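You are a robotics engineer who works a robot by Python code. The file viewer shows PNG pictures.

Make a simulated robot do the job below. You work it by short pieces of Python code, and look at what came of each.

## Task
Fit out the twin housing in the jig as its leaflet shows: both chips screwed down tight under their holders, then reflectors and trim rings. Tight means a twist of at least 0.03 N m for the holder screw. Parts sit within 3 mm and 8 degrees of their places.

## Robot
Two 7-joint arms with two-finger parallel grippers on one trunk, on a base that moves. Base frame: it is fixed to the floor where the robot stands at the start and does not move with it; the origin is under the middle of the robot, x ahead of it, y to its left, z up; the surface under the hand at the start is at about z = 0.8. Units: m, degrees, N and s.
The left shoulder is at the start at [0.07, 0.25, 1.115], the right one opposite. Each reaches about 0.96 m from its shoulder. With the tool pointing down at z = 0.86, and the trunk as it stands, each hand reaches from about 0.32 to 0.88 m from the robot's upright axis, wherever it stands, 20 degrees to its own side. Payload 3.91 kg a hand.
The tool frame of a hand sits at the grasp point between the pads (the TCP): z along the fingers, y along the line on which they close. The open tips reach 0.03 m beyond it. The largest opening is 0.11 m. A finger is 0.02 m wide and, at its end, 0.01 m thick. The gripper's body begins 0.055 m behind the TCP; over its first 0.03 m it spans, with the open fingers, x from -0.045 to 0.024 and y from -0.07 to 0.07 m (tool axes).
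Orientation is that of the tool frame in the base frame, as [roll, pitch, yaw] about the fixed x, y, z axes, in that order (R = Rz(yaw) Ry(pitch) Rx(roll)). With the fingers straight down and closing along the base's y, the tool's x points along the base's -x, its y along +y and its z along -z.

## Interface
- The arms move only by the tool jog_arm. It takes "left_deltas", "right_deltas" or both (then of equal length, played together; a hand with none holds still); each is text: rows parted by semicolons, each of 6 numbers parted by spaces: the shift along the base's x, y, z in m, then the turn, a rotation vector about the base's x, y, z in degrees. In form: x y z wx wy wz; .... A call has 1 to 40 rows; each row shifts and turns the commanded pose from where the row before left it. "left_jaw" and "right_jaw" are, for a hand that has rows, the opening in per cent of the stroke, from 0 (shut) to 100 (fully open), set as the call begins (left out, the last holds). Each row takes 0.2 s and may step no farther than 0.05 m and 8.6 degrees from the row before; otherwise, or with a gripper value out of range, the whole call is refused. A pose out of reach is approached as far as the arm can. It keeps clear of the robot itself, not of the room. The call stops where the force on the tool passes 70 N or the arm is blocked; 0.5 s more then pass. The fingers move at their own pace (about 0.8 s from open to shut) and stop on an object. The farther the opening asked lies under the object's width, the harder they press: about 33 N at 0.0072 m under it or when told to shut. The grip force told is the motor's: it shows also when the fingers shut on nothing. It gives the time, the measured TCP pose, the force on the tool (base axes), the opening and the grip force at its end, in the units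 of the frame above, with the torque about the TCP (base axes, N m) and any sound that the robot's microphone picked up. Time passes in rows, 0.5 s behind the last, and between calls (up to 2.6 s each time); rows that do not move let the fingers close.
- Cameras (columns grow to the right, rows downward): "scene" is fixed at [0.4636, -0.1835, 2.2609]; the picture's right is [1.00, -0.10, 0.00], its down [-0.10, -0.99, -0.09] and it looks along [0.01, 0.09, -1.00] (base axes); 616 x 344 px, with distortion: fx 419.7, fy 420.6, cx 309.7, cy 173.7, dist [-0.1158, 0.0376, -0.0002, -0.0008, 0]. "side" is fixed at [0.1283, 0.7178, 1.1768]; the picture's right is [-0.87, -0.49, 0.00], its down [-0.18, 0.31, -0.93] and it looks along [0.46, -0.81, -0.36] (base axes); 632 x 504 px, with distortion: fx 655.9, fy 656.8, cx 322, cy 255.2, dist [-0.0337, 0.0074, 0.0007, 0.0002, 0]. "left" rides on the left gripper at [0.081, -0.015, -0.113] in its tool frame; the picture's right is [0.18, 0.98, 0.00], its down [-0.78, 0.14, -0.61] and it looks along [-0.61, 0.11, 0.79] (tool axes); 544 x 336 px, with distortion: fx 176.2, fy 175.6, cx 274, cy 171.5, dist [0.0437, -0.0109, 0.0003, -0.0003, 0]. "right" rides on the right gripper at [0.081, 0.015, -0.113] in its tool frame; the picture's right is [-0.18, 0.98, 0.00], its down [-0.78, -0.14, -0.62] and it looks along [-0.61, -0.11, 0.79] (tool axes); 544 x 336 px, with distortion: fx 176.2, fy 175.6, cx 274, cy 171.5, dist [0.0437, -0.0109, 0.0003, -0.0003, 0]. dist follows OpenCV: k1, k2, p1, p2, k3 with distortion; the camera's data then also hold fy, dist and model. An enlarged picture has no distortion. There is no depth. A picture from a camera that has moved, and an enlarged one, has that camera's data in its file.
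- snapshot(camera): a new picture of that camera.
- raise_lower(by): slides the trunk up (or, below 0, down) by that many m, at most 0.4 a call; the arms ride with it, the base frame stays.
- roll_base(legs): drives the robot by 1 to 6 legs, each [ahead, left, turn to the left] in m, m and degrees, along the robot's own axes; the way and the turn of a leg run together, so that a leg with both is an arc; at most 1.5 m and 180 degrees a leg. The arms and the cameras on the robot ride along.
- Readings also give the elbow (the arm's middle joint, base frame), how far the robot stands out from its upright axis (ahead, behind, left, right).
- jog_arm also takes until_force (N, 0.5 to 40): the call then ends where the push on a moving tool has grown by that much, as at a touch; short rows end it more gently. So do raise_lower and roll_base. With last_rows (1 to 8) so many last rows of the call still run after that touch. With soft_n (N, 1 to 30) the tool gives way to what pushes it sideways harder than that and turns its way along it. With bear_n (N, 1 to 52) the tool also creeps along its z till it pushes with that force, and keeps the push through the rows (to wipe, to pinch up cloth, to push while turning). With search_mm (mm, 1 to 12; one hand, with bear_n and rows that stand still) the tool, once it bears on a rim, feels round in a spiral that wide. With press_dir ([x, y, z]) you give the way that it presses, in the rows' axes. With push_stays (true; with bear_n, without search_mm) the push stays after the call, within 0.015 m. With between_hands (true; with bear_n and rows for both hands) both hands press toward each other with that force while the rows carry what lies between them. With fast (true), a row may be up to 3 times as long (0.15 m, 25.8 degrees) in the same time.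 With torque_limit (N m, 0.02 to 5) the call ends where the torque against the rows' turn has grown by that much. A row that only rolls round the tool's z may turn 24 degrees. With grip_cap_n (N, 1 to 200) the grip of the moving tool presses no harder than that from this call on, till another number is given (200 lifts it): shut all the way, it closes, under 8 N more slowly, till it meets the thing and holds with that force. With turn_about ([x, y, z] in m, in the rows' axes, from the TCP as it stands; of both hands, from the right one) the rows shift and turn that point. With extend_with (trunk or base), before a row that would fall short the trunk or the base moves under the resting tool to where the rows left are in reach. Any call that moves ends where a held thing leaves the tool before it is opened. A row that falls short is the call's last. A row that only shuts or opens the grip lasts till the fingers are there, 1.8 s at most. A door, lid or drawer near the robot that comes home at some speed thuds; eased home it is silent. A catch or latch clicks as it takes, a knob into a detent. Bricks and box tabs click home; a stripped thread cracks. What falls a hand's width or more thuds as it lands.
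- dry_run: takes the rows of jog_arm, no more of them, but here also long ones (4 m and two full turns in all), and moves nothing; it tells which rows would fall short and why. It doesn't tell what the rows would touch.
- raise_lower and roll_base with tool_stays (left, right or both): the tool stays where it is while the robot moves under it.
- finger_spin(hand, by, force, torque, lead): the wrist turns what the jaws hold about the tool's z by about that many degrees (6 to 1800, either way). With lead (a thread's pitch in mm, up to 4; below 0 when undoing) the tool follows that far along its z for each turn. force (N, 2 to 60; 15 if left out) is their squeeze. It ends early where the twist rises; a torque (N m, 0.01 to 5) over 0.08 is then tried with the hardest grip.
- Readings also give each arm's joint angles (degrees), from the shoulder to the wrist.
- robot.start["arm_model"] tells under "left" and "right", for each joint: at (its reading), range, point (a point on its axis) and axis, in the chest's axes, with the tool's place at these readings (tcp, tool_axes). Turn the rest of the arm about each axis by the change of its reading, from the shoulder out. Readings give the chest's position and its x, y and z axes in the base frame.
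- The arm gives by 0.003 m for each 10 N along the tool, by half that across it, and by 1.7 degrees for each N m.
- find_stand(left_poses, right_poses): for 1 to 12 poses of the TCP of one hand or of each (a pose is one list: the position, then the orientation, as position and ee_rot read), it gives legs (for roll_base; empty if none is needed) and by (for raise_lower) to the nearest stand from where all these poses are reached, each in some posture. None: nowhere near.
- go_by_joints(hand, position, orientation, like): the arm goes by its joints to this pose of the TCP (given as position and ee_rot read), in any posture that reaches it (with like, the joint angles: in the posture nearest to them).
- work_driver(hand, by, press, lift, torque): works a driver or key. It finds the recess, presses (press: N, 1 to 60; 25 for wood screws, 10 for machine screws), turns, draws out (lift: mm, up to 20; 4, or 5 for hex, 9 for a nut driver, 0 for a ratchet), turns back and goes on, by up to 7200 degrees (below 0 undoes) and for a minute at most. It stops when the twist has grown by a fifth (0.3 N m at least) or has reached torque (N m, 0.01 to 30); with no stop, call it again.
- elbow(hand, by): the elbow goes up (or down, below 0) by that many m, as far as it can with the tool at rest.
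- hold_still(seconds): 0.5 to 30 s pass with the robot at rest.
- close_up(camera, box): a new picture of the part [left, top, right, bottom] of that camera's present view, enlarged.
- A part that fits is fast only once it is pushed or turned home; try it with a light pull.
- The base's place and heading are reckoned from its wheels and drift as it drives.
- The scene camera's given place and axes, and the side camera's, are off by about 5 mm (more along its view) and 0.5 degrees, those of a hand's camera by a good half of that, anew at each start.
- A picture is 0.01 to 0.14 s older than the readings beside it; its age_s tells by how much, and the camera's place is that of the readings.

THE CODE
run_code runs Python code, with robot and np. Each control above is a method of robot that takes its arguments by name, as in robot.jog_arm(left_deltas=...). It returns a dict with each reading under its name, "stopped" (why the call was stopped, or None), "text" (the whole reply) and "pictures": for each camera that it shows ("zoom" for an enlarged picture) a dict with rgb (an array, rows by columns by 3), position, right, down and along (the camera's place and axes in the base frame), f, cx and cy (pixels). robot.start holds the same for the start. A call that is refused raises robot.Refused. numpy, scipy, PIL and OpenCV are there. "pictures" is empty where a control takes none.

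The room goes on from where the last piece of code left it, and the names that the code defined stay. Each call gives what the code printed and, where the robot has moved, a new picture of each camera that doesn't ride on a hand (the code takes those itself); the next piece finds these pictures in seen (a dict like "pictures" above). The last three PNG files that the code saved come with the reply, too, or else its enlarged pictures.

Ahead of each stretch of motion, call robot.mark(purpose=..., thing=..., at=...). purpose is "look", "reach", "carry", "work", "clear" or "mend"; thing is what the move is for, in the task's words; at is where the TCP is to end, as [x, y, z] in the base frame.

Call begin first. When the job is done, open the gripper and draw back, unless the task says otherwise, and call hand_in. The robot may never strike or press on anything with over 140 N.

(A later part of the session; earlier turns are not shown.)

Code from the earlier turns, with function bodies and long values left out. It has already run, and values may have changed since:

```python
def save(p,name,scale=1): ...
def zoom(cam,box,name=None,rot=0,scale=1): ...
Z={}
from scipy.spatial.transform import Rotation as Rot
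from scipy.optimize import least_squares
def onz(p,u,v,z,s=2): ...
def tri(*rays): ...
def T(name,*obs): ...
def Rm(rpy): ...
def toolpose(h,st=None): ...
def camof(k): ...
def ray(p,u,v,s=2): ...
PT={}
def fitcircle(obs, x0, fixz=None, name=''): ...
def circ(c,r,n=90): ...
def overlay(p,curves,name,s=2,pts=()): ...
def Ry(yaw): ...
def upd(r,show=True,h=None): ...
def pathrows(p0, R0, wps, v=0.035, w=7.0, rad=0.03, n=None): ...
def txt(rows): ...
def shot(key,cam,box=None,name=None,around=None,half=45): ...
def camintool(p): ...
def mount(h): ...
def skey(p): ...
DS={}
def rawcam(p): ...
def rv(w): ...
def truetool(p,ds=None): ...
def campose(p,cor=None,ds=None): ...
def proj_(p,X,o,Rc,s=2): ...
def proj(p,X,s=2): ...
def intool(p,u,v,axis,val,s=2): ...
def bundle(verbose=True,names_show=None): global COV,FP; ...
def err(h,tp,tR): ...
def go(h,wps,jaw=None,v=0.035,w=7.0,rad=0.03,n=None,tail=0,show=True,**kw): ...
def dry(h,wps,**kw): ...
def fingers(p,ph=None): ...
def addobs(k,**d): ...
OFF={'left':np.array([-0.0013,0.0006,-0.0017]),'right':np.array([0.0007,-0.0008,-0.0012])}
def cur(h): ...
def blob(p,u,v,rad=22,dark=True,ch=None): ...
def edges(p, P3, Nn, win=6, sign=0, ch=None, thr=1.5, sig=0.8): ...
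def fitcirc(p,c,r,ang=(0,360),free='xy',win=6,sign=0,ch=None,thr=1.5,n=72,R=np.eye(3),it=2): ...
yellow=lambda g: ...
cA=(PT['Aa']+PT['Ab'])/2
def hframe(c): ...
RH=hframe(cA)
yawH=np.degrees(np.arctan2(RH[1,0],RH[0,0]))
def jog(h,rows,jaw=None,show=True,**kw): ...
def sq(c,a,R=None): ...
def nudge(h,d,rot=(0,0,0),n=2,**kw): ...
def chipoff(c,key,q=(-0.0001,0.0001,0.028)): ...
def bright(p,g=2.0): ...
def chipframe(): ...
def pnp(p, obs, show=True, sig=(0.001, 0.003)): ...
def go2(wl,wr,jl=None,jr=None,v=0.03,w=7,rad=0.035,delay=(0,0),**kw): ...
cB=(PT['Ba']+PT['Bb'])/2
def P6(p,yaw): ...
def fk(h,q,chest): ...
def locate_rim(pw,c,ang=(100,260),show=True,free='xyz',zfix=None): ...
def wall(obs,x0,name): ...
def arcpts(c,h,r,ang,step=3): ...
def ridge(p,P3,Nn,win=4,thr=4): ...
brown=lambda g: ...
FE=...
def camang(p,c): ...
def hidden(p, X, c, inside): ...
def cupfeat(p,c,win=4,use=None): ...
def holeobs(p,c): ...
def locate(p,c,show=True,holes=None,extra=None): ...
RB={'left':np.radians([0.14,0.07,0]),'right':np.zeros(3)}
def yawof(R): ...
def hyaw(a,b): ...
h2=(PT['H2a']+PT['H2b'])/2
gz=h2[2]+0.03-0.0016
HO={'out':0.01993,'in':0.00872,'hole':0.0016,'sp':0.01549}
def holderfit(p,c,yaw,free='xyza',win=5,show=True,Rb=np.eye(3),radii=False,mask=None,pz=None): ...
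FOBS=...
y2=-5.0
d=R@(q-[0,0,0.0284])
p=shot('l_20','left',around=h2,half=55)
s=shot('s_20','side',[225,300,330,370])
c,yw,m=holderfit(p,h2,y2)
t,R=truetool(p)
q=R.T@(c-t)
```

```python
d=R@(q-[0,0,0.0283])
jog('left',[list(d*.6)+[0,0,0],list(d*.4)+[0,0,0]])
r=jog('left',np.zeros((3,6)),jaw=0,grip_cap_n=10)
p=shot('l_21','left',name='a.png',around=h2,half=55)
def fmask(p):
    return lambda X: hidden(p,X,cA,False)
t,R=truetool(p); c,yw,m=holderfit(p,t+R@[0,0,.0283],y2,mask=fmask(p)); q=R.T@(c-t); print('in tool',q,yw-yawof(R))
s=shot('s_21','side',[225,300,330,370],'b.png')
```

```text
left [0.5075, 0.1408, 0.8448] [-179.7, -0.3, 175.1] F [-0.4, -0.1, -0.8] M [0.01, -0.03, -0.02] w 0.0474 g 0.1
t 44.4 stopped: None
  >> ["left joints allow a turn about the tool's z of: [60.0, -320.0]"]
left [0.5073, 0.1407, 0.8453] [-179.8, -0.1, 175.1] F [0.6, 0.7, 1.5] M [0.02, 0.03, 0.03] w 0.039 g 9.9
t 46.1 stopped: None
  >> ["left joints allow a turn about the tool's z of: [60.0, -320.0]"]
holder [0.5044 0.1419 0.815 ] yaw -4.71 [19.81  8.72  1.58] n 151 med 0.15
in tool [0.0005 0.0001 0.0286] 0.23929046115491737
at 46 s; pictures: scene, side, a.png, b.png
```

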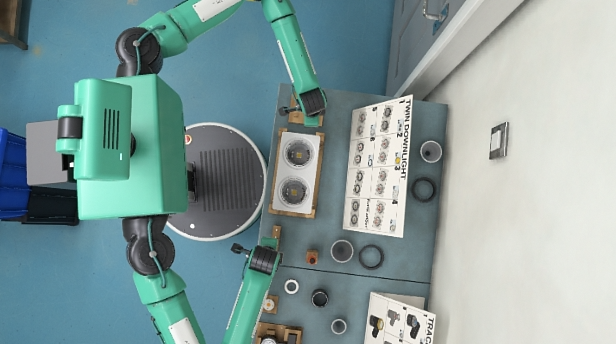

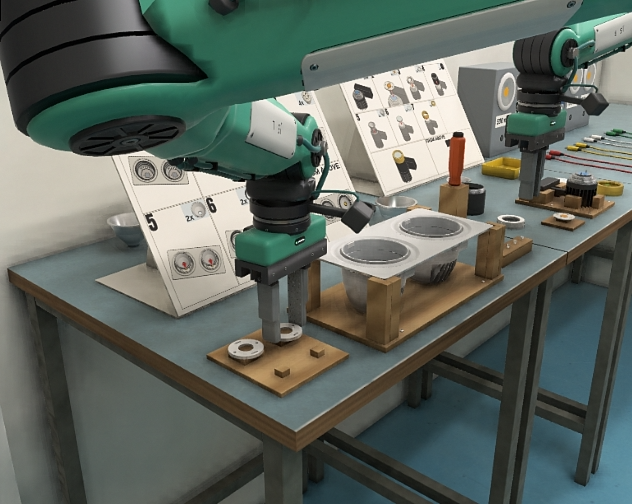

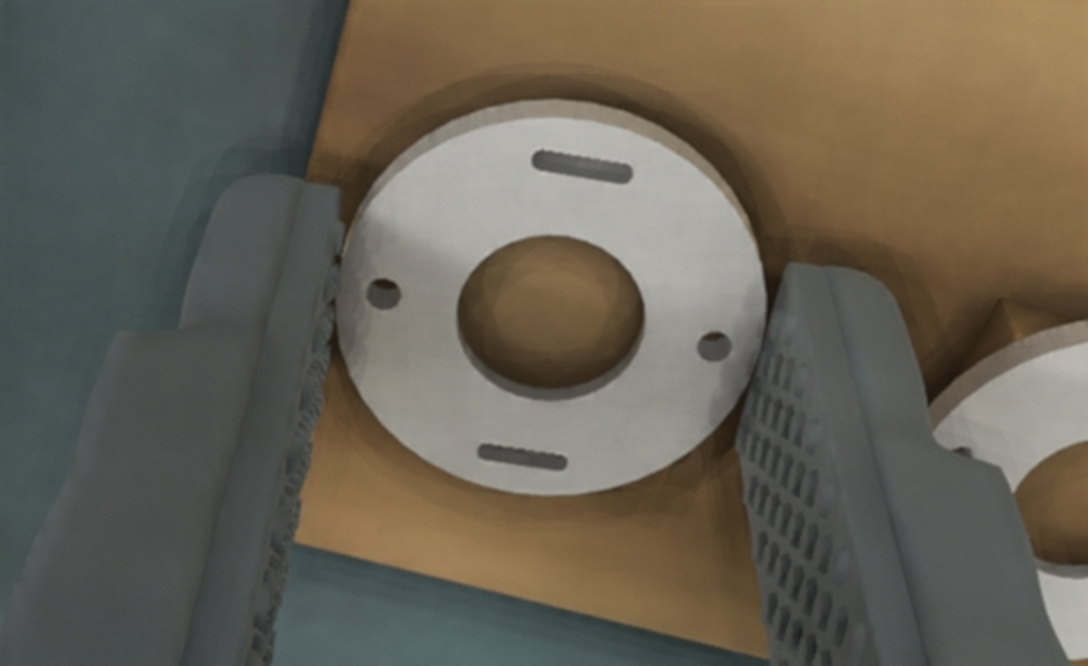

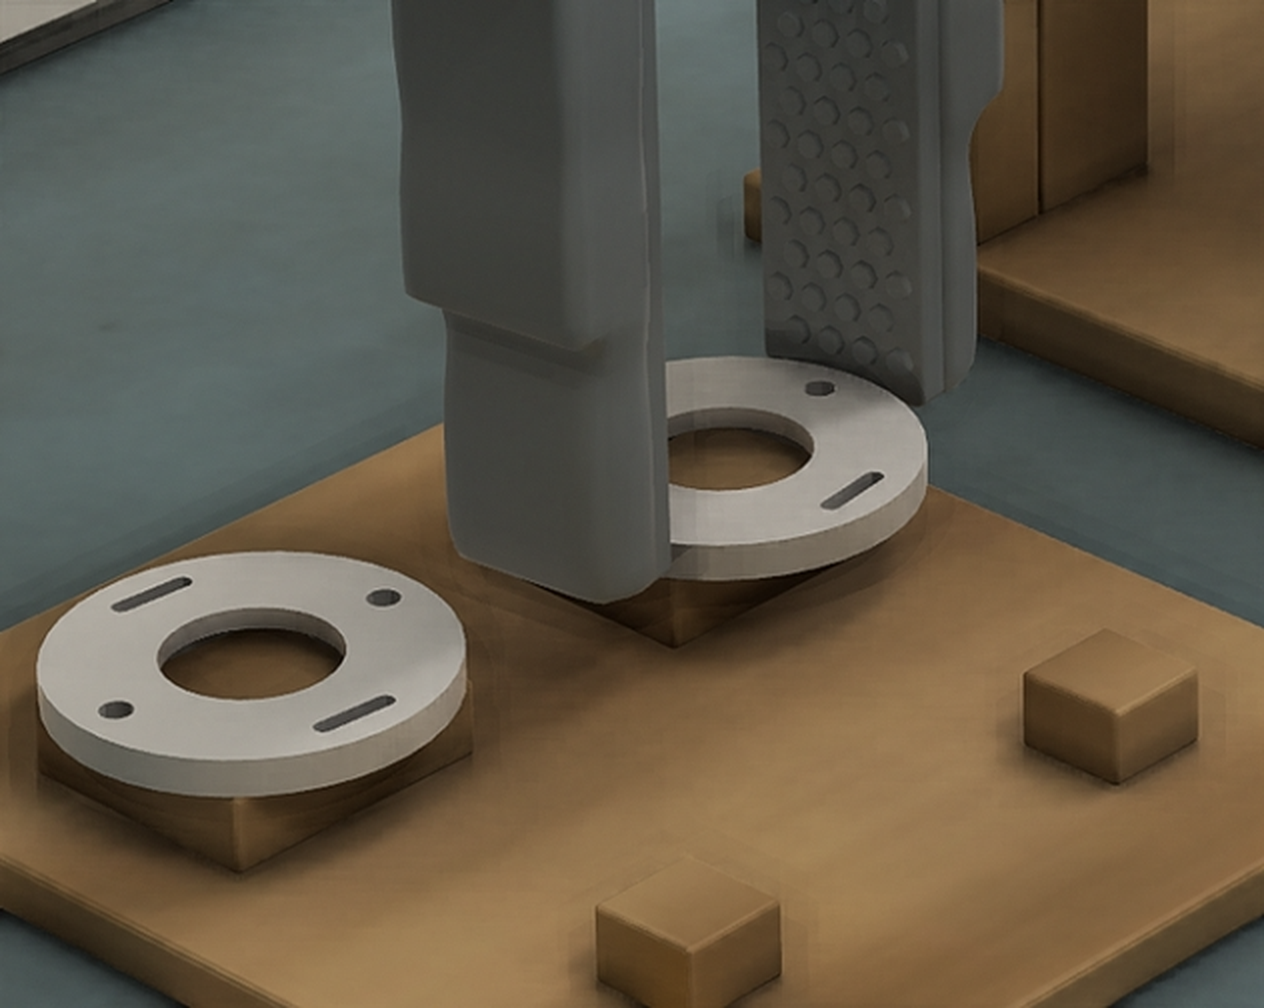

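```python
qh=q.copy(); dyaw=yw-yawof(R); Rt=Ry(yawH-dyaw); tA=cA-Rt@np.array([qh[0],qh[1],0])
t,R=cur('left')
robot.mark(purpose='carry',thing='holder',at=[float(tA[0]),float(tA[1]),0.858])
r=go('left',[([t[0],t[1],0.945],R),([tA[0],tA[1],0.945],Rt),([tA[0],tA[1],cA[2]+0.03+0.013],Rt)],v=0.022,tail=3)
def holderoff(c,key,name='a.png',h='left'):
    pw=shot(key+'w',h,around=c+[0,0,0.045],half=95); p=shot(key,h,around=c+[0,0,0.005],half=55)
    t,R=locate([pw,p],c)
    cc,yw,m=holderfit(p,t+R@qh,yawof(R)+dyaw,mask=lambda X:hidden(p,X,c,True))
    print('in tool',np.round(R.T@(cc-t)*1000,2),'holder-seat',np.round(RH.T@(cc-c)*1000,2),'yaw %.2f'%(yw-yawH),'tip h %.2f'%((t[2]-0.03-c[2])*1000),'by q',np.round(RH.T@(t+R@qh-c)*1000,2),'tilt',np.round(np.degrees(Rot.from_matrix(R@Ry(yawof(R)).T).as_rotvec()),2))
    overlay(bright(p,1.6),[a[0] for a in m],name); return RH.T@(cc-c),yw-yawH
o,ey=holderoff(cA,'l_22')
```

```text
left [0.4537, 0.0067, 0.8679] [-179.9, 0.0, 167.6] F [-0.3, 0.0, -1.1] M [-0.02, -0.02, 0.01] w 0.039 g 9.5
t 50.2 stopped: None
  >> ["left joints allow a turn about the tool's z of: [70.0, -300.0]"]
true [0.453  0.0072 0.8667] err mm [-0.38 -1.51 -1.03] deg [-0.04 -0.01 -0.02]
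locate [-1.  -0.4 -1.3] [0.18 0.05 0.  ] n 235 med 0.44
holder [0.4523 0.007  0.8376] yaw -12.46 [19.81  8.72  1.58] n 132 med 0.20
in tool [ 0.54  0.05 28.59] holder-seat [-0.09 -2.   12.86] yaw -0.29 tip h 11.46 by q [-0.09 -1.98 12.81] tilt [ 0.21 -0.    0.  ]
at 50 s; pictures: scene, side, a.png
```

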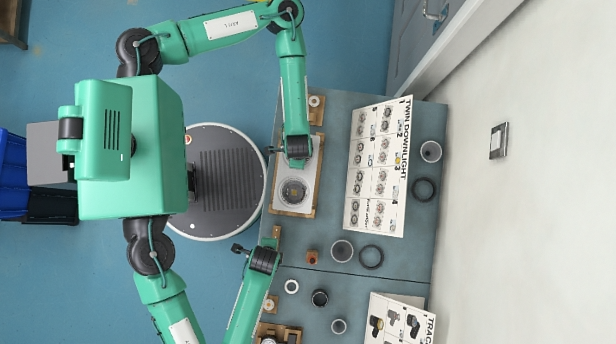

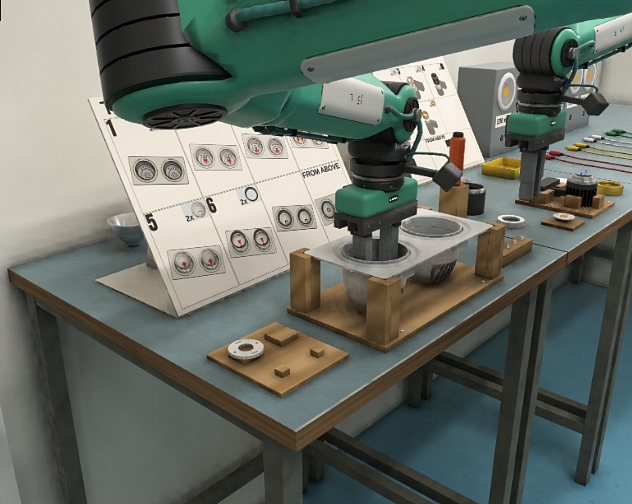

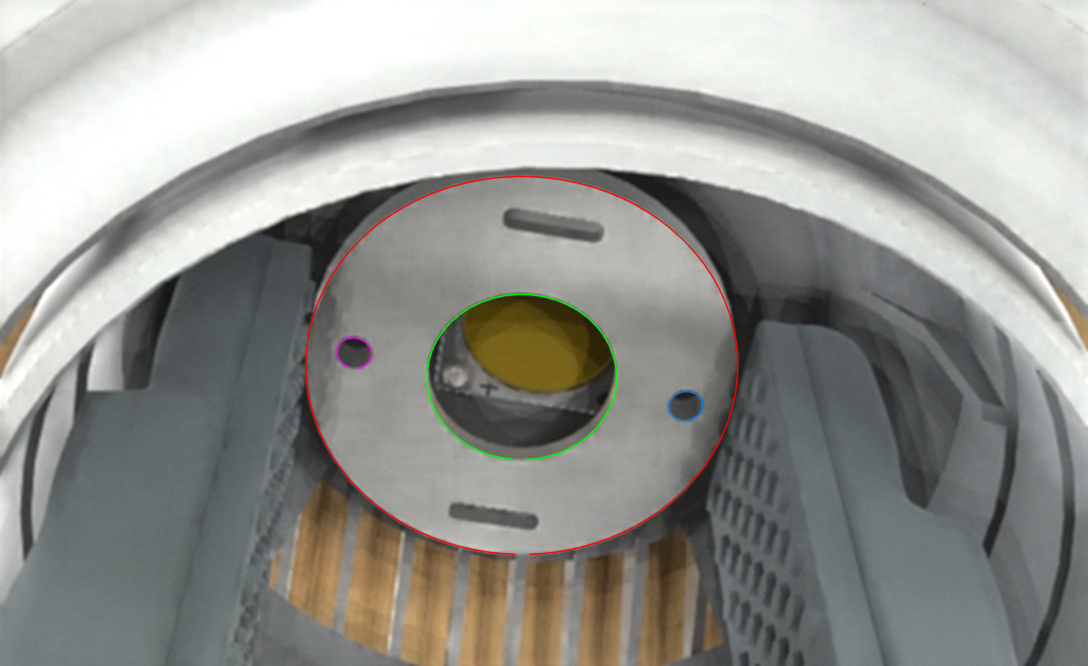

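```python
d=RH@np.array([-o[0],-o[1],0])
rows=[list(d*.6+[0,0,-0.001])+[0,0,0.15],list(d*.4+[0,0,-0.0015])+[0,0,0.1]]+[[0,0,-0.001,0,0,0]]*2+[[0,0,-0.0007,0,0,0]]*7
jog('left',rows,until_force=2.5)
o,ey=holderoff(cA,'l_23')
```

```text
left [0.4533, 0.0104, 0.8624] [180.0, 0.0, 168.1] F [-1.2, -0.6, -1.4] M [-0.04, -0.01, -0.01] w 0.039 g 10.1
t 52.6 stopped: stopped in row 10 (left hand): the force on the tool changed by as much as was asked; the commanded pose now lies on the row's line, as far along as the tool got
  >> ["left joints allow a turn about the tool's z of: [70.0, -300.0]", "stopped in row 10 (left hand): the force on the tool changed by as much as was asked; the commanded pose now lies on the row's line, as far along as the tool got"]
locate [ 0.5 -0.5 -0.8] [ 0.23  0.11 -0.  ] n 223 med 0.41
holder [0.4527 0.0097 0.8319] yaw -12.04 [19.81  8.72  1.58] n 123 med 0.22
in tool [ 0.55  0.07 28.65] holder-seat [-0.26  0.77  7.11] yaw 0.13 tip h 5.76 by q [-0.25  0.77  7.11] tilt [0.24 0.13 0.  ]
at 53 s; pictures: scene, side, a.png
```

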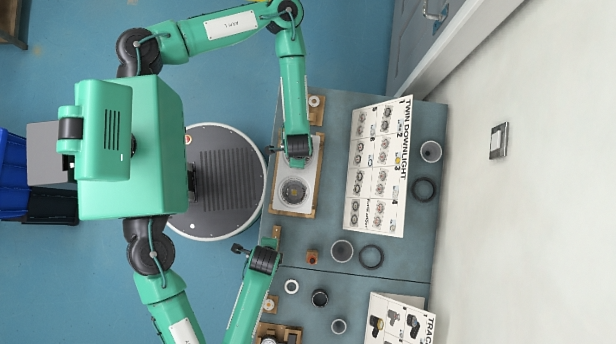

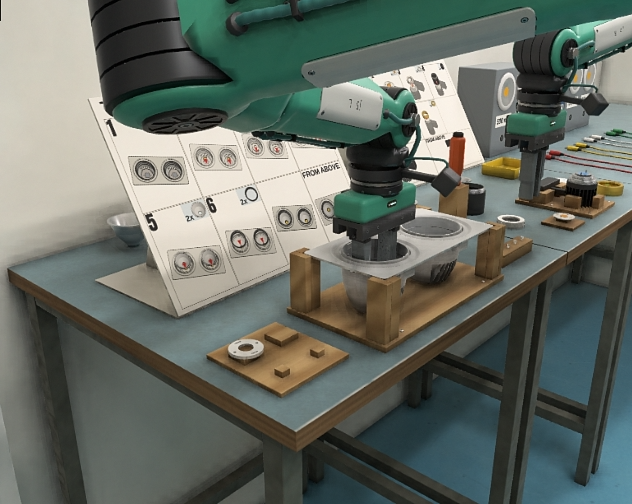

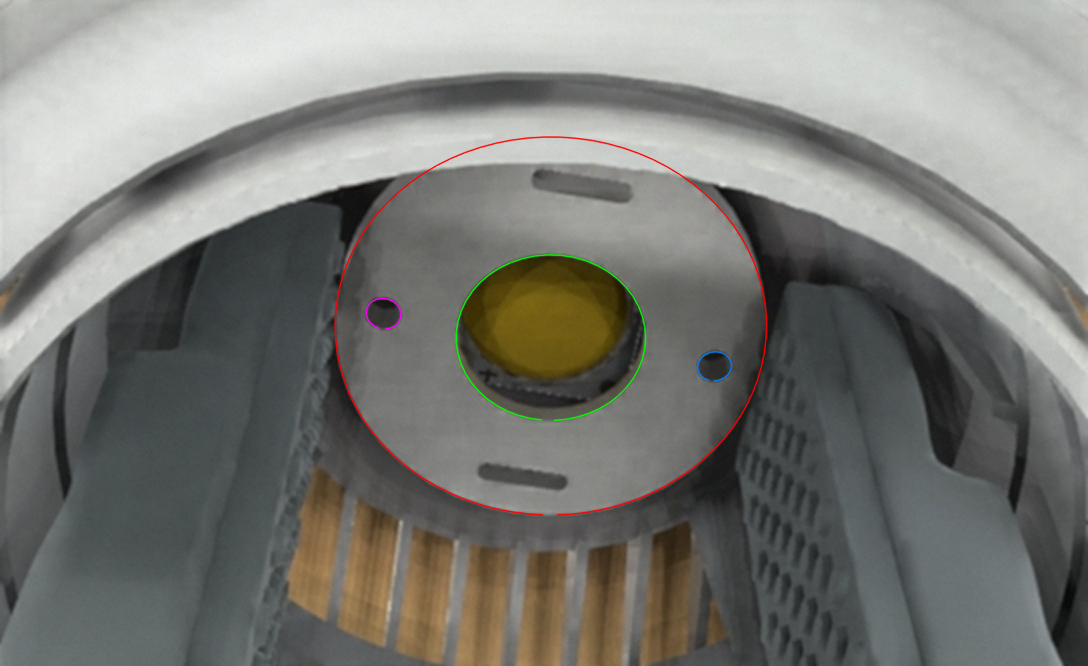

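```python
d=RH@np.array([-o[0],-o[1],0])*0.8
rows=[list(d*.5)+[0,0,-0.05],list(d*.5+[0,0,-0.0003])+[0,0,-0.05],[0,0,-0.0003,0,0,0]]+[[0]*6]*4
r=jog('left',rows); print(r.get('left_mean force'))
o,ey=holderoff(cA,'l_24')
```

```text
left [0.453, 0.0092, 0.8636] [180.0, 0.0, 168.1] F [-0.3, -0.4, 0.3] M [-0.02, 0.01, 0.03] w 0.039 g 9.7
t 54.1 stopped: None
  >> ["left joints allow a turn about the tool's z of: [70.0, -300.0]"]
[-0.13, -0.01, 0.17]
locate [-0.2 -0.2 -1. ] [ 0.17  0.12 -0.  ] n 221 med 0.43
holder [0.4526 0.009  0.8322] yaw -11.91 [19.81  8.72  1.58] n 127 med 0.20
in tool [ 0.54  0.06 28.62] holder-seat [-0.18 -0.01  7.44] yaw 0.26 tip h 6.05 by q [-0.18 -0.    7.41] tilt [0.27 0.11 0.  ]
at 54 s; pictures: scene, side, a.png
```

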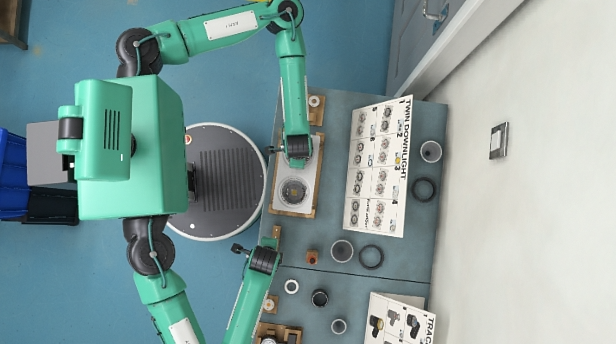

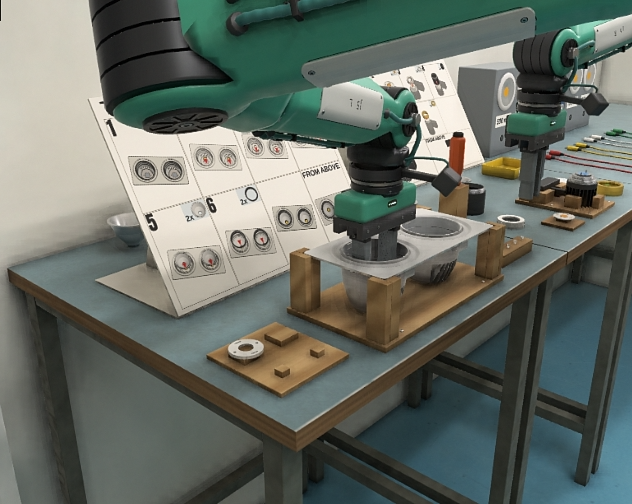

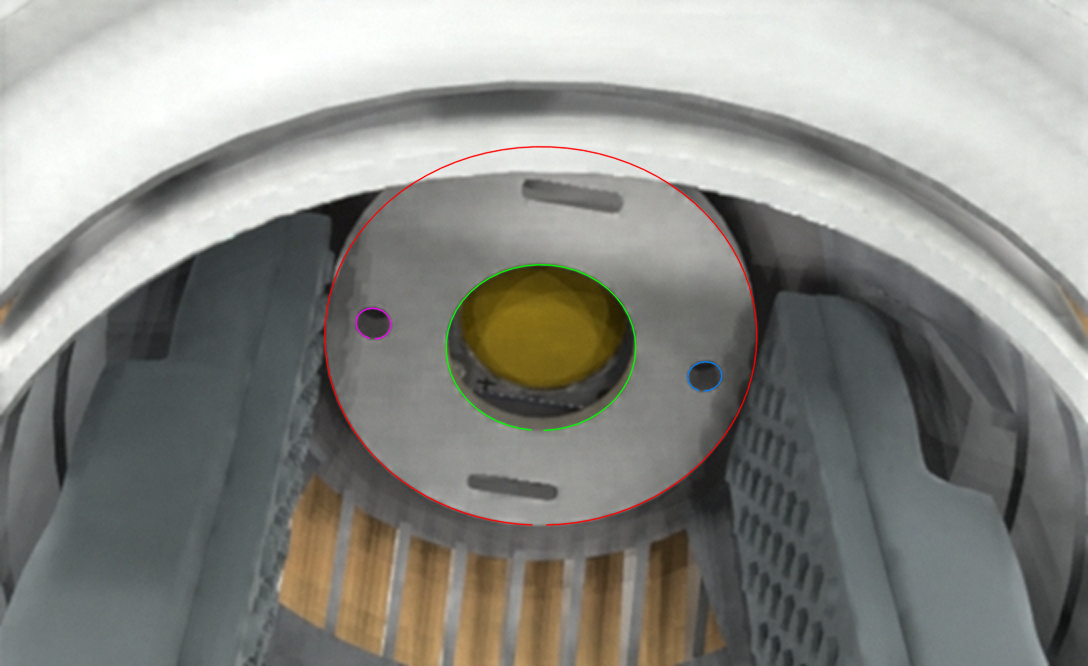

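```python
robot.mark(purpose='clear',thing='holder',at=[float(tA[0]),float(tA[1]),0.90])
rows=[[0,0,0,0,0,0]]*2+[[0,0,z,0,0,0] for z in(0.001,0.004,0.01,0.012,0.008,0.003)]+[[0]*6]
jog('left',rows,jaw=0.0423)
def placed(c,key,name='a.png',h='left'):
    pw=shot(key+'w',h,around=c+[0,0,0.04],half=85); p=shot(key,h,around=c+[0,0,0.004],half=45)
    t,R=locate([pw,p],c)
    cc,yw,m=holderfit(p,c+[0,0,.0042],yawH,mask=lambda X:hidden(p,X,c,True),win=9)
    print('holder-seat',np.round(RH.T@(cc-c)*1000,2),'yaw %.2f'%(yw-yawH))
    save(bright(p,1.5),name,2); return cc,yw
cc,yw=placed(cA,'l_25')
```

```text
left [0.4548, 0.0094, 0.8995] [179.9, 0.0, 168.1] F [-0.2, -1.4, 0.0] M [-0.01, -0.02, -0.01] w 0.0423 g 0.2
t 56.1 stopped: None
  >> ["left joints allow a turn about the tool's z of: [70.0, -290.0]"]
locate [ 0.  -0.5  0.2] [0.11 0.01 0.  ] n 266 med 0.42
holder [0.4529 0.0092 0.8283] yaw -12.19 [19.81  8.72  1.58] n 174 med 0.20
holder-seat [0.01 0.29 3.48] yaw -0.02
at 56 s; pictures: scene, side, a.png
```

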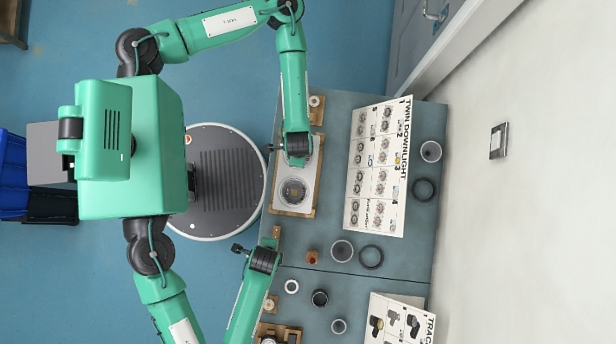

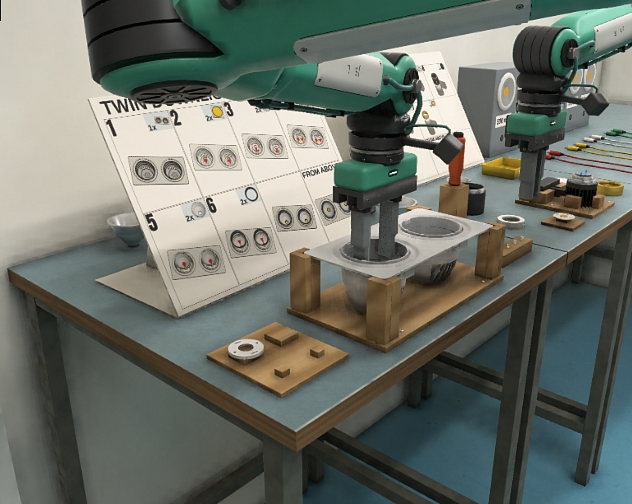

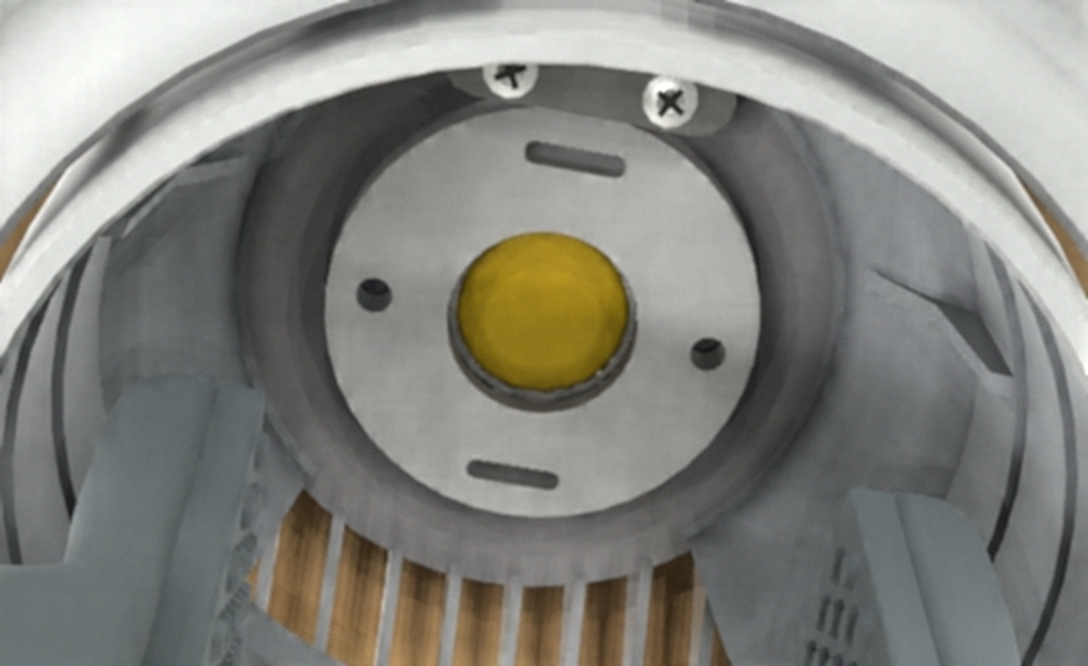

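```python
h1=(PT['H1a']+PT['H1b'])/2
h1,y1,m=holderfit(Z['s_19'],h1,hyaw(PT['H1a'],PT['H1b']),free='xya')
gz=h1[2]+0.0284
t,R=cur('left')
robot.mark(purpose='reach',thing='holder',at=[float(h1[0]),float(h1[1]),float(gz)])
r=go('left',[([t[0],t[1],0.945],Ry(yawH)),([h1[0],h1[1],0.94],Ry(y1)),([h1[0],h1[1],gz+0.004],Ry(y1))],jaw=0.047,v=0.03,tail=2)
p=shot('l_26','left',name='a.png',around=h1,half=55)
c,yw,m=holderfit(p,h1,y1,win=9); t,R=truetool(p); q=R.T@(c-t); print('in tool',q,yw-yawof(R))
sA=shot('scene_A1','scene',around=cA,half=20,name='b.png')
```

```text
holder [0.5211 0.1969 0.8159] yaw -17.31 [19.81  8.72  1.58] n 177 med 0.25
left [0.5241, 0.1968, 0.8495] [-180.0, 0.0, 162.6] F [-0.2, -0.5, 0.2] M [-0.01, 0.01, -0.01] w 0.0472 g 0.0
t 59.6 stopped: None
  >> ["left joints allow a turn about the tool's z of: [40.0, -310.0]"]
true [0.5219 0.1972 0.8481] err mm [ 0.76  0.25 -0.23] deg [-0.07 -0.05 -0.09]
holder [0.5208 0.1972 0.815 ] yaw -17.07 [19.81  8.72  1.58] n 176 med 0.18
in tool [-0.      0.0005  0.0335] 0.3240276485672524
at 60 s; pictures: scene, side, a.png, b.png
```

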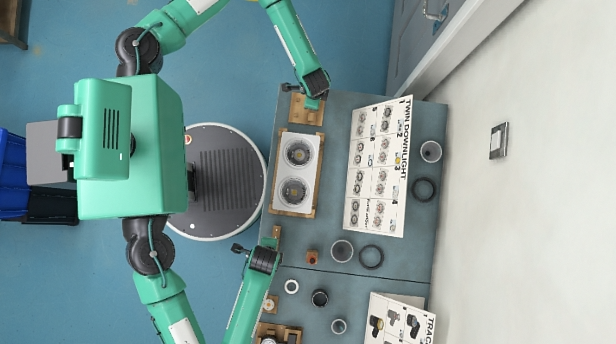

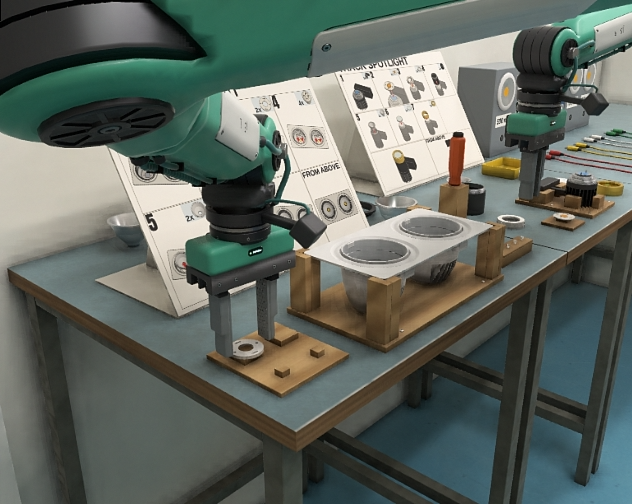

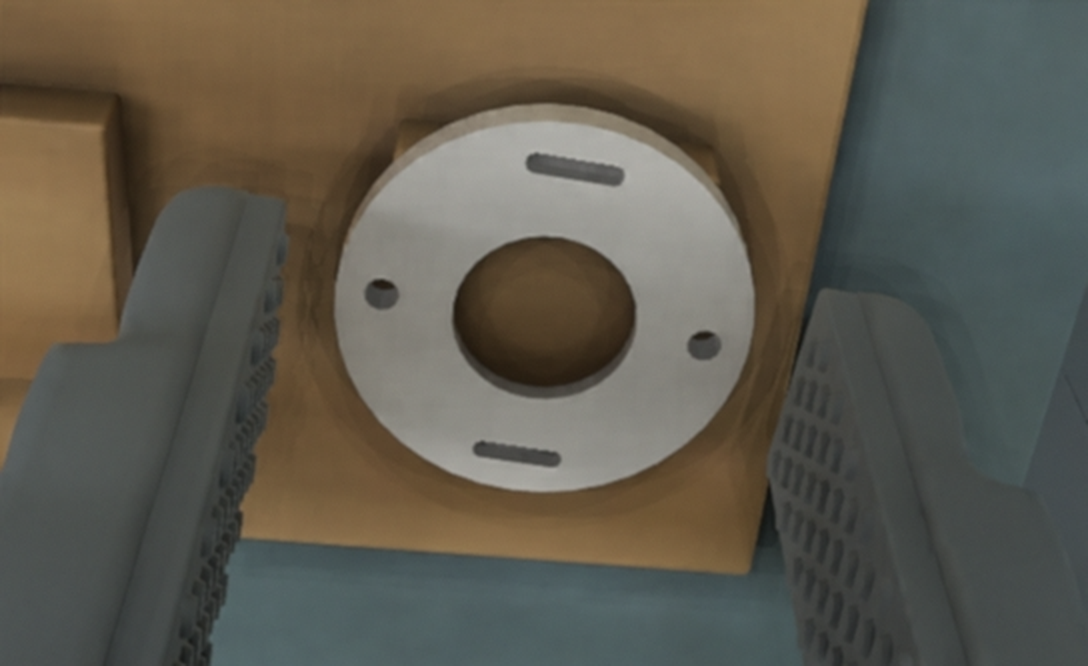

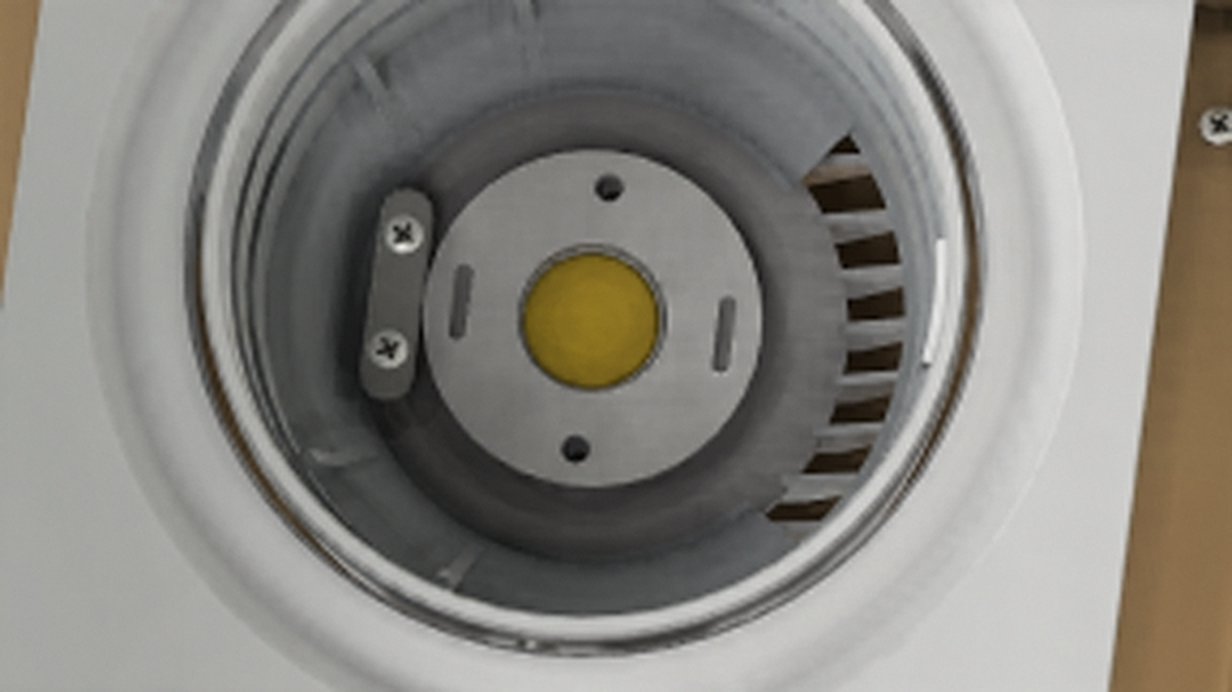

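```python
def sceneholder(c,k0,key):
    p0=Z[k0]; hs=[onz(p0,*blob(p0,*proj(p0,c+s*.0155*RH[:,1]),rad=9),c[2]) for s in(1,-1)]
    s=shot(key,'scene',around=c,half=51); cc,yw,m=holderfit(s,c+[0,0,.004],yawH,free='xya',win=3)
    print('scene: holder - holes',np.round(RH.T@(cc-(hs[0]+hs[1])/2)*1000,2),'yaw',round(yw-hyaw(*hs),2)); return cc-(hs[0]+hs[1])/2+c,yw
hA,ywA=sceneholder(cA,'scene_hous','scene_A2')
d=R@(q-[0,0,0.0285])
jog('left',[list(d*f)+[0,0,0.2*f] for f in(.25,.35,.27,.13)]+[[0]*6]*2)
p=shot('l_27','left',around=h1,half=55,name='a.png')
c,yw,m=holderfit(p,h1,y1,win=9); t,R=truetool(p); q=R.T@(c-t); print('in tool',q,yw-yawof(R))
```

```text
holder [0.4528 0.0093 0.8288] yaw -12.26 [19.81  8.72  1.58] n 178 med 0.31
scene: holder - holes [-0.25  0.63  4.  ] yaw -0.04
left [0.523, 0.197, 0.8449] [-180.0, 0.1, 162.6] F [0.7, -1.1, 0.4] M [0.0, 0.02, -0.03] w 0.0472 g 0.1
t 60.8 stopped: None
  >> ["left joints allow a turn about the tool's z of: [40.0, -310.0]"]
holder [0.5211 0.1972 0.8162] yaw -17.04 [19.81  8.72  1.58] n 176 med 0.15
in tool [ 0.0005 -0.0008  0.0271] 0.3210352738878761
at 61 s; pictures: scene, side, a.png
```

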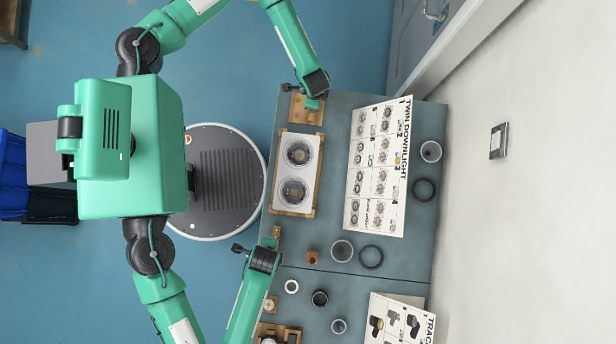

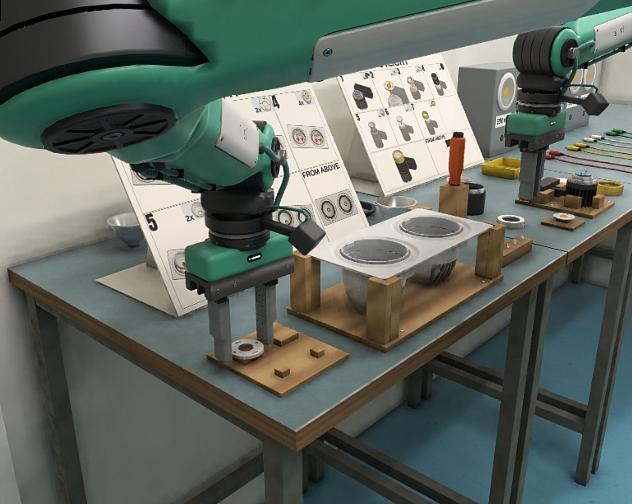

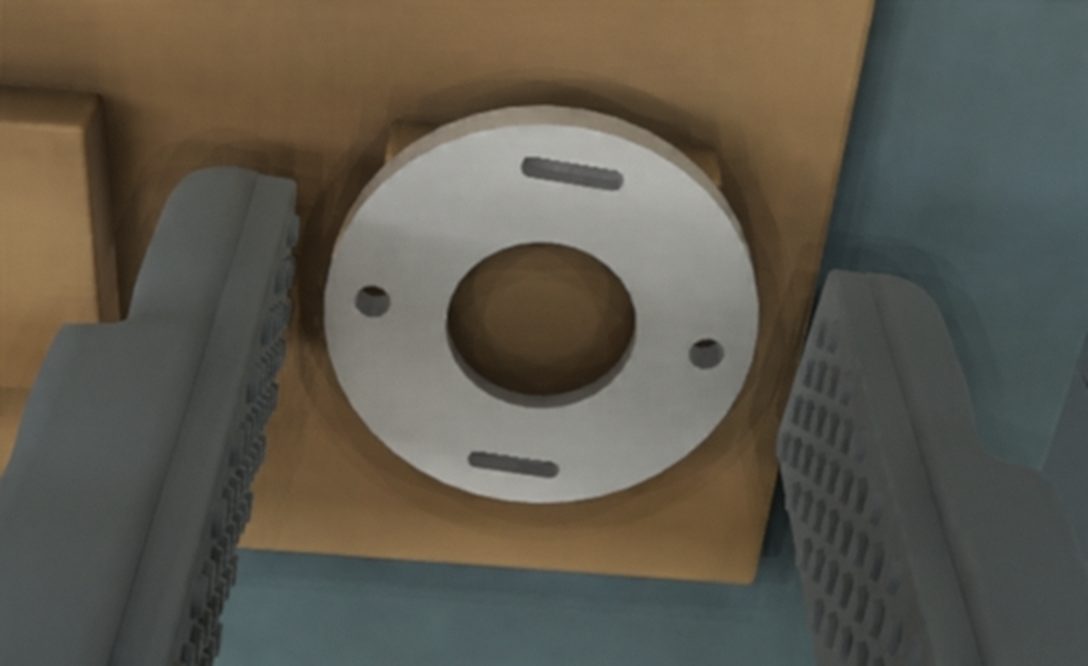

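```python
d=R@(q-[0,0,0.0284])*0.75
jog('left',[list(d*.6)+[0,0,0],list(d*.4)+[0,0,0]])
r=jog('left',np.zeros((3,6)),jaw=0,grip_cap_n=10)
p=shot('l_28','left',name='a.png',around=h1,half=55)
t,R=truetool(p); c,yw,m=holderfit(p,t+R@[0,0,.0283],y1,mask=fmask(p)); q=R.T@(c-t); print('in tool',q,yw-yawof(R))
qh=q.copy(); dyaw=yw-yawof(R)
def sceneshift(k0,k1,c):
    out=[]
    for n,r_,h in(('rim',.04104,.0591),('groove',.04505,.0564)):
        a=fitcirc(Z[k0],c+[0,0,h],r_,free='xyr',sign=1,win=2,n=180); b=fitcirc(Z[k1],c+[0,0,h],r_,free='xyr',sign=1,win=2,n=180)
        print(n,np.round(RH.T@(a[0]-c)*1000,2),np.round(RH.T@(b[0]-c)*1000,2),a[1:],b[1:])
sceneshift('scene_hous','scene_A2',cA)
for k in('scene_hous','scene_A2'):
    print([np.round(RH.T@(onz(Z[k],*blob(Z[k],*proj(Z[k],X),rad=16,dark=False),X[2])-cA)*1000,2) for X in (PT['clA1'],PT['clA1']-0.0136*RH[:,1])])
```

```text
left [0.5229, 0.1983, 0.8453] [-180.0, 0.1, 162.6] F [-1.0, -0.4, -0.9] M [-0.02, 0.02, 0.0] w 0.0472 g 0.0
t 61.4 stopped: None
  >> ["left joints allow a turn about the tool's z of: [40.0, -310.0]"]
left [0.5227, 0.1981, 0.8456] [-179.9, 0.0, 162.7] F [0.1, -0.4, 1.5] M [-0.01, -0.03, -0.02] w 0.0391 g 9.3
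t 63.0 stopped: None
  >> ["left joints allow a turn about the tool's z of: [40.0, -310.0]"]
holder [0.5214 0.1977 0.8151] yaw -17.05 [19.81  8.72  1.58] n 151 med 0.18
in tool [0.0001 0.0001 0.0287] 0.27586252467991557
rim [ 0.19 -0.13 59.1 ] [ 0.13  0.1  59.1 ] (np.float64(0.04079002298195098), 0.2926233189258114, 166) (np.float64(0.04069808341283919), 0.29922191080404137, 159)
groove [ 0.08 -0.14 56.4 ] [ 0.06  0.13 56.4 ] (np.float64(0.044848537127269945), 0.38337384164268995, 180) (np.float64(0.044794778272579334), 0.5202451314738157, 180)
[array([-22.65,   6.41,   7.7 ]), array([-22.57,  -6.99,   7.7 ])]
[array([-22.8,   6.5,   7.7]), array([-22.64,  -6.68,   7.7 ])]
at 63 s; pictures: scene, side, a.png
```

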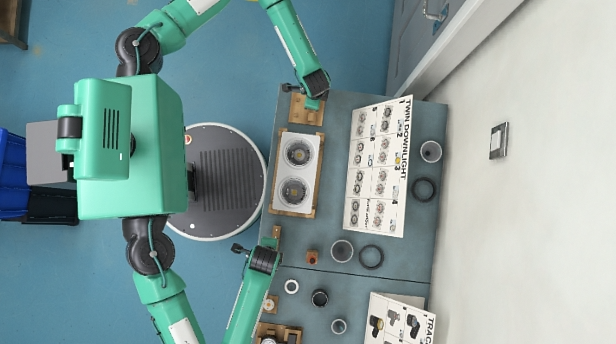

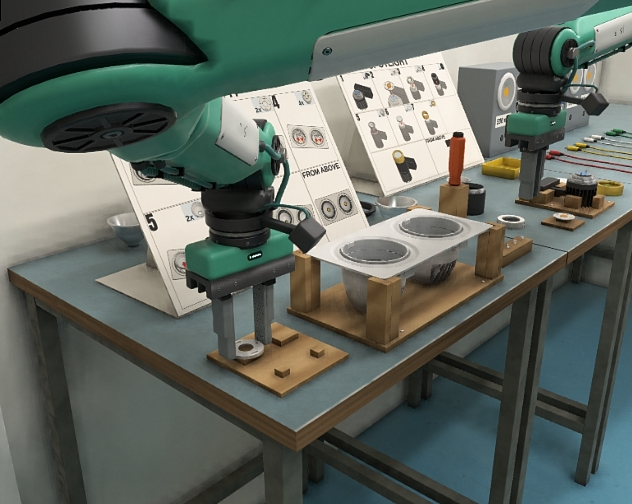

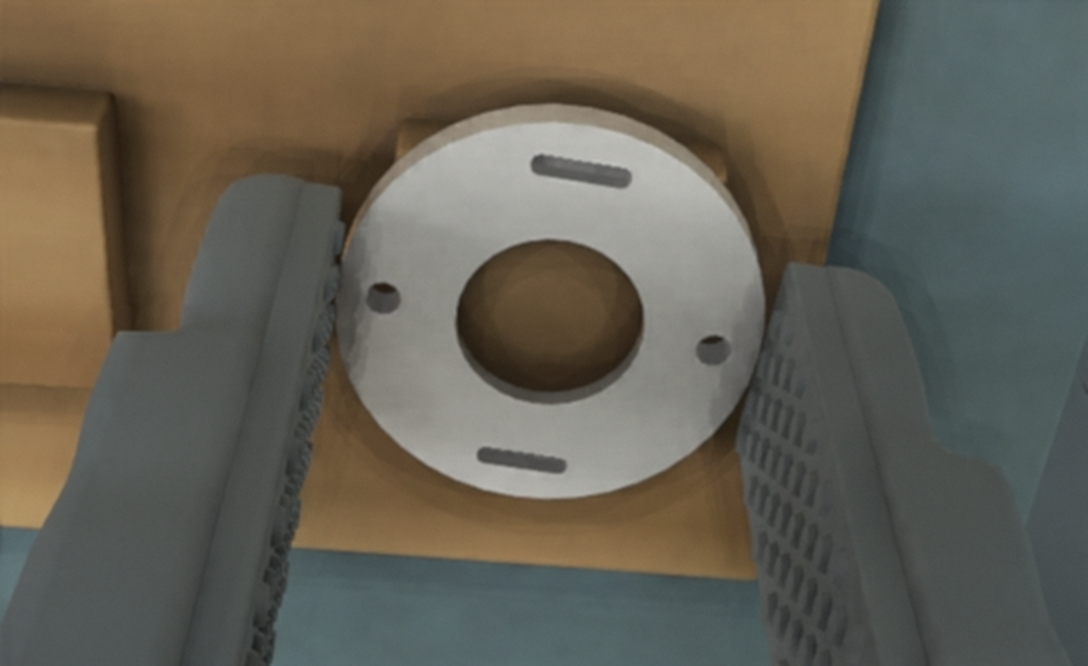

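```python
Rt=Ry(yawH-dyaw); tB=cB-Rt@np.array([qh[0],qh[1],0])
t,R=cur('left')
robot.mark(purpose='carry',thing='holder',at=[float(tB[0]),float(tB[1]),0.861])
r=go('left',[([t[0],t[1],0.945],R),([tB[0],tB[1],0.945],Rt),([tB[0],tB[1],cB[2]+0.03+0.012],Rt)],v=0.025,tail=3)
o,ey=holderoff(cB,'l_29')
```

```text
left [0.4265, -0.1178, 0.8694] [-179.6, -0.1, 167.2] F [-0.3, -0.7, 0.2] M [0.02, 0.01, 0.03] w 0.0391 g 9.6
t 68.3 stopped: None
  >> ["left joints allow a turn about the tool's z of: [80.0, -290.0]"]
true [ 0.4255 -0.118   0.8676] err mm [-0.17 -0.91  0.83] deg [-0.39  0.18 -0.35]
locate [-0.9  0.2 -0.6] [0.36 0.   0.  ] n 236 med 0.53
holder [ 0.4248 -0.119   0.8381] yaw -12.51 [19.81  8.72  1.58] n 132 med 0.19
in tool [ 0.02  0.04 28.8 ] holder-seat [-0.31 -2.12 13.28] yaw -0.34 tip h 12.08 by q [-0.38 -2.1  13.37] tilt [-0.07  0.17 -0.  ]
at 68 s; pictures: scene, side, a.png
```

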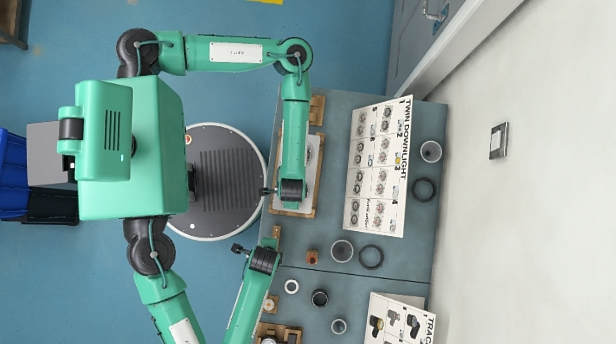

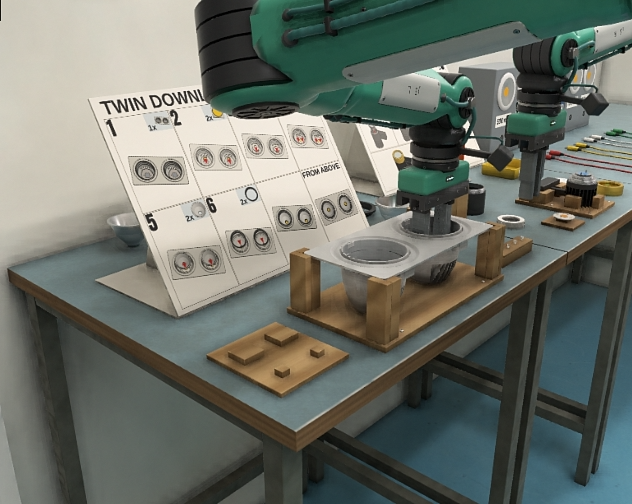

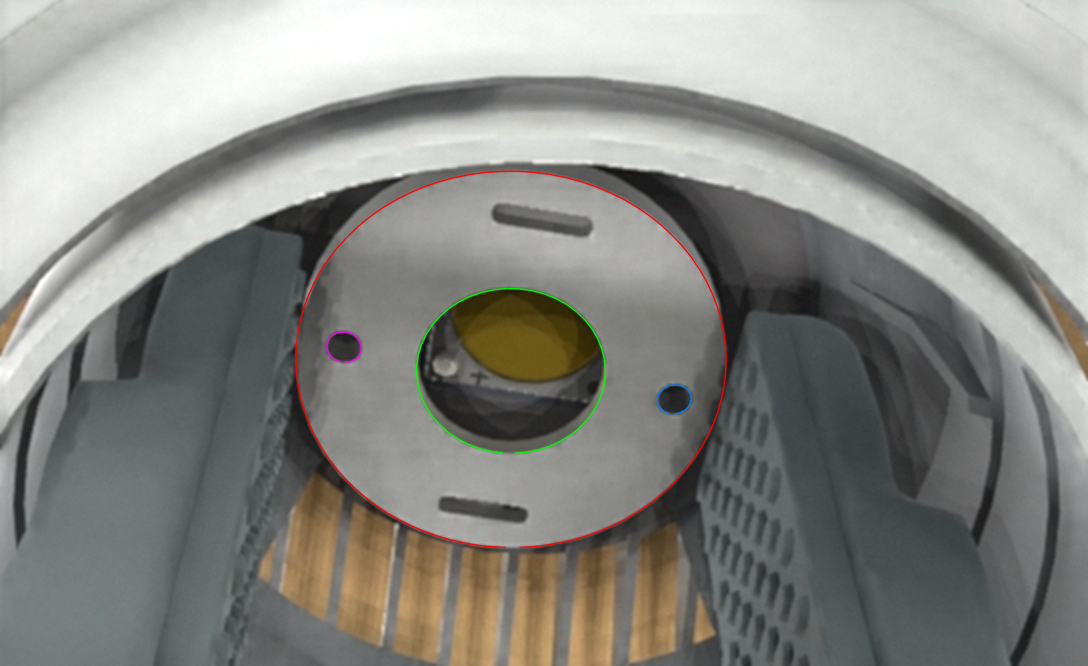

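```python
d=RH@np.array([-o[0],-o[1]*0.78,0])
rows=[list(d*.4+[0,0,-0.0008])+[0,0,0.1],list(d*.4+[0,0,-0.0015])+[0,0,0.1],list(d*.2+[0,0,-0.0015])+[0,0,0],[0,0,-0.001,0,0,0],[0,0,-0.0005,0,0,0]]+[[0]*6]*4
r=jog('left',rows); print(r.get('left_mean force'))
o,ey=holderoff(cB,'l_30')
```

```text
left [0.426, -0.1167, 0.8636] [-179.7, -0.2, 167.8] F [0.4, -0.7, -0.3] M [0.0, 0.01, 0.0] w 0.0391 g 9.7
t 70.2 stopped: None
  >> ["left joints allow a turn about the tool's z of: [80.0, -290.0]"]
[0.04, 0.14, 0.04]
locate [0.2 0.2 0.3] [0.21 0.05 0.  ] n 232 med 0.43
holder [ 0.4249 -0.1174  0.8334] yaw -12.07 [19.81  8.72  1.58] n 122 med 0.21
in tool [-0.01  0.07 28.87] holder-seat [-0.53 -0.52  8.65] yaw 0.10 tip h 7.52 by q [-0.62 -0.53  8.81] tilt [-0.07  0.28 -0.  ]
at 70 s; pictures: scene, side, a.png
```

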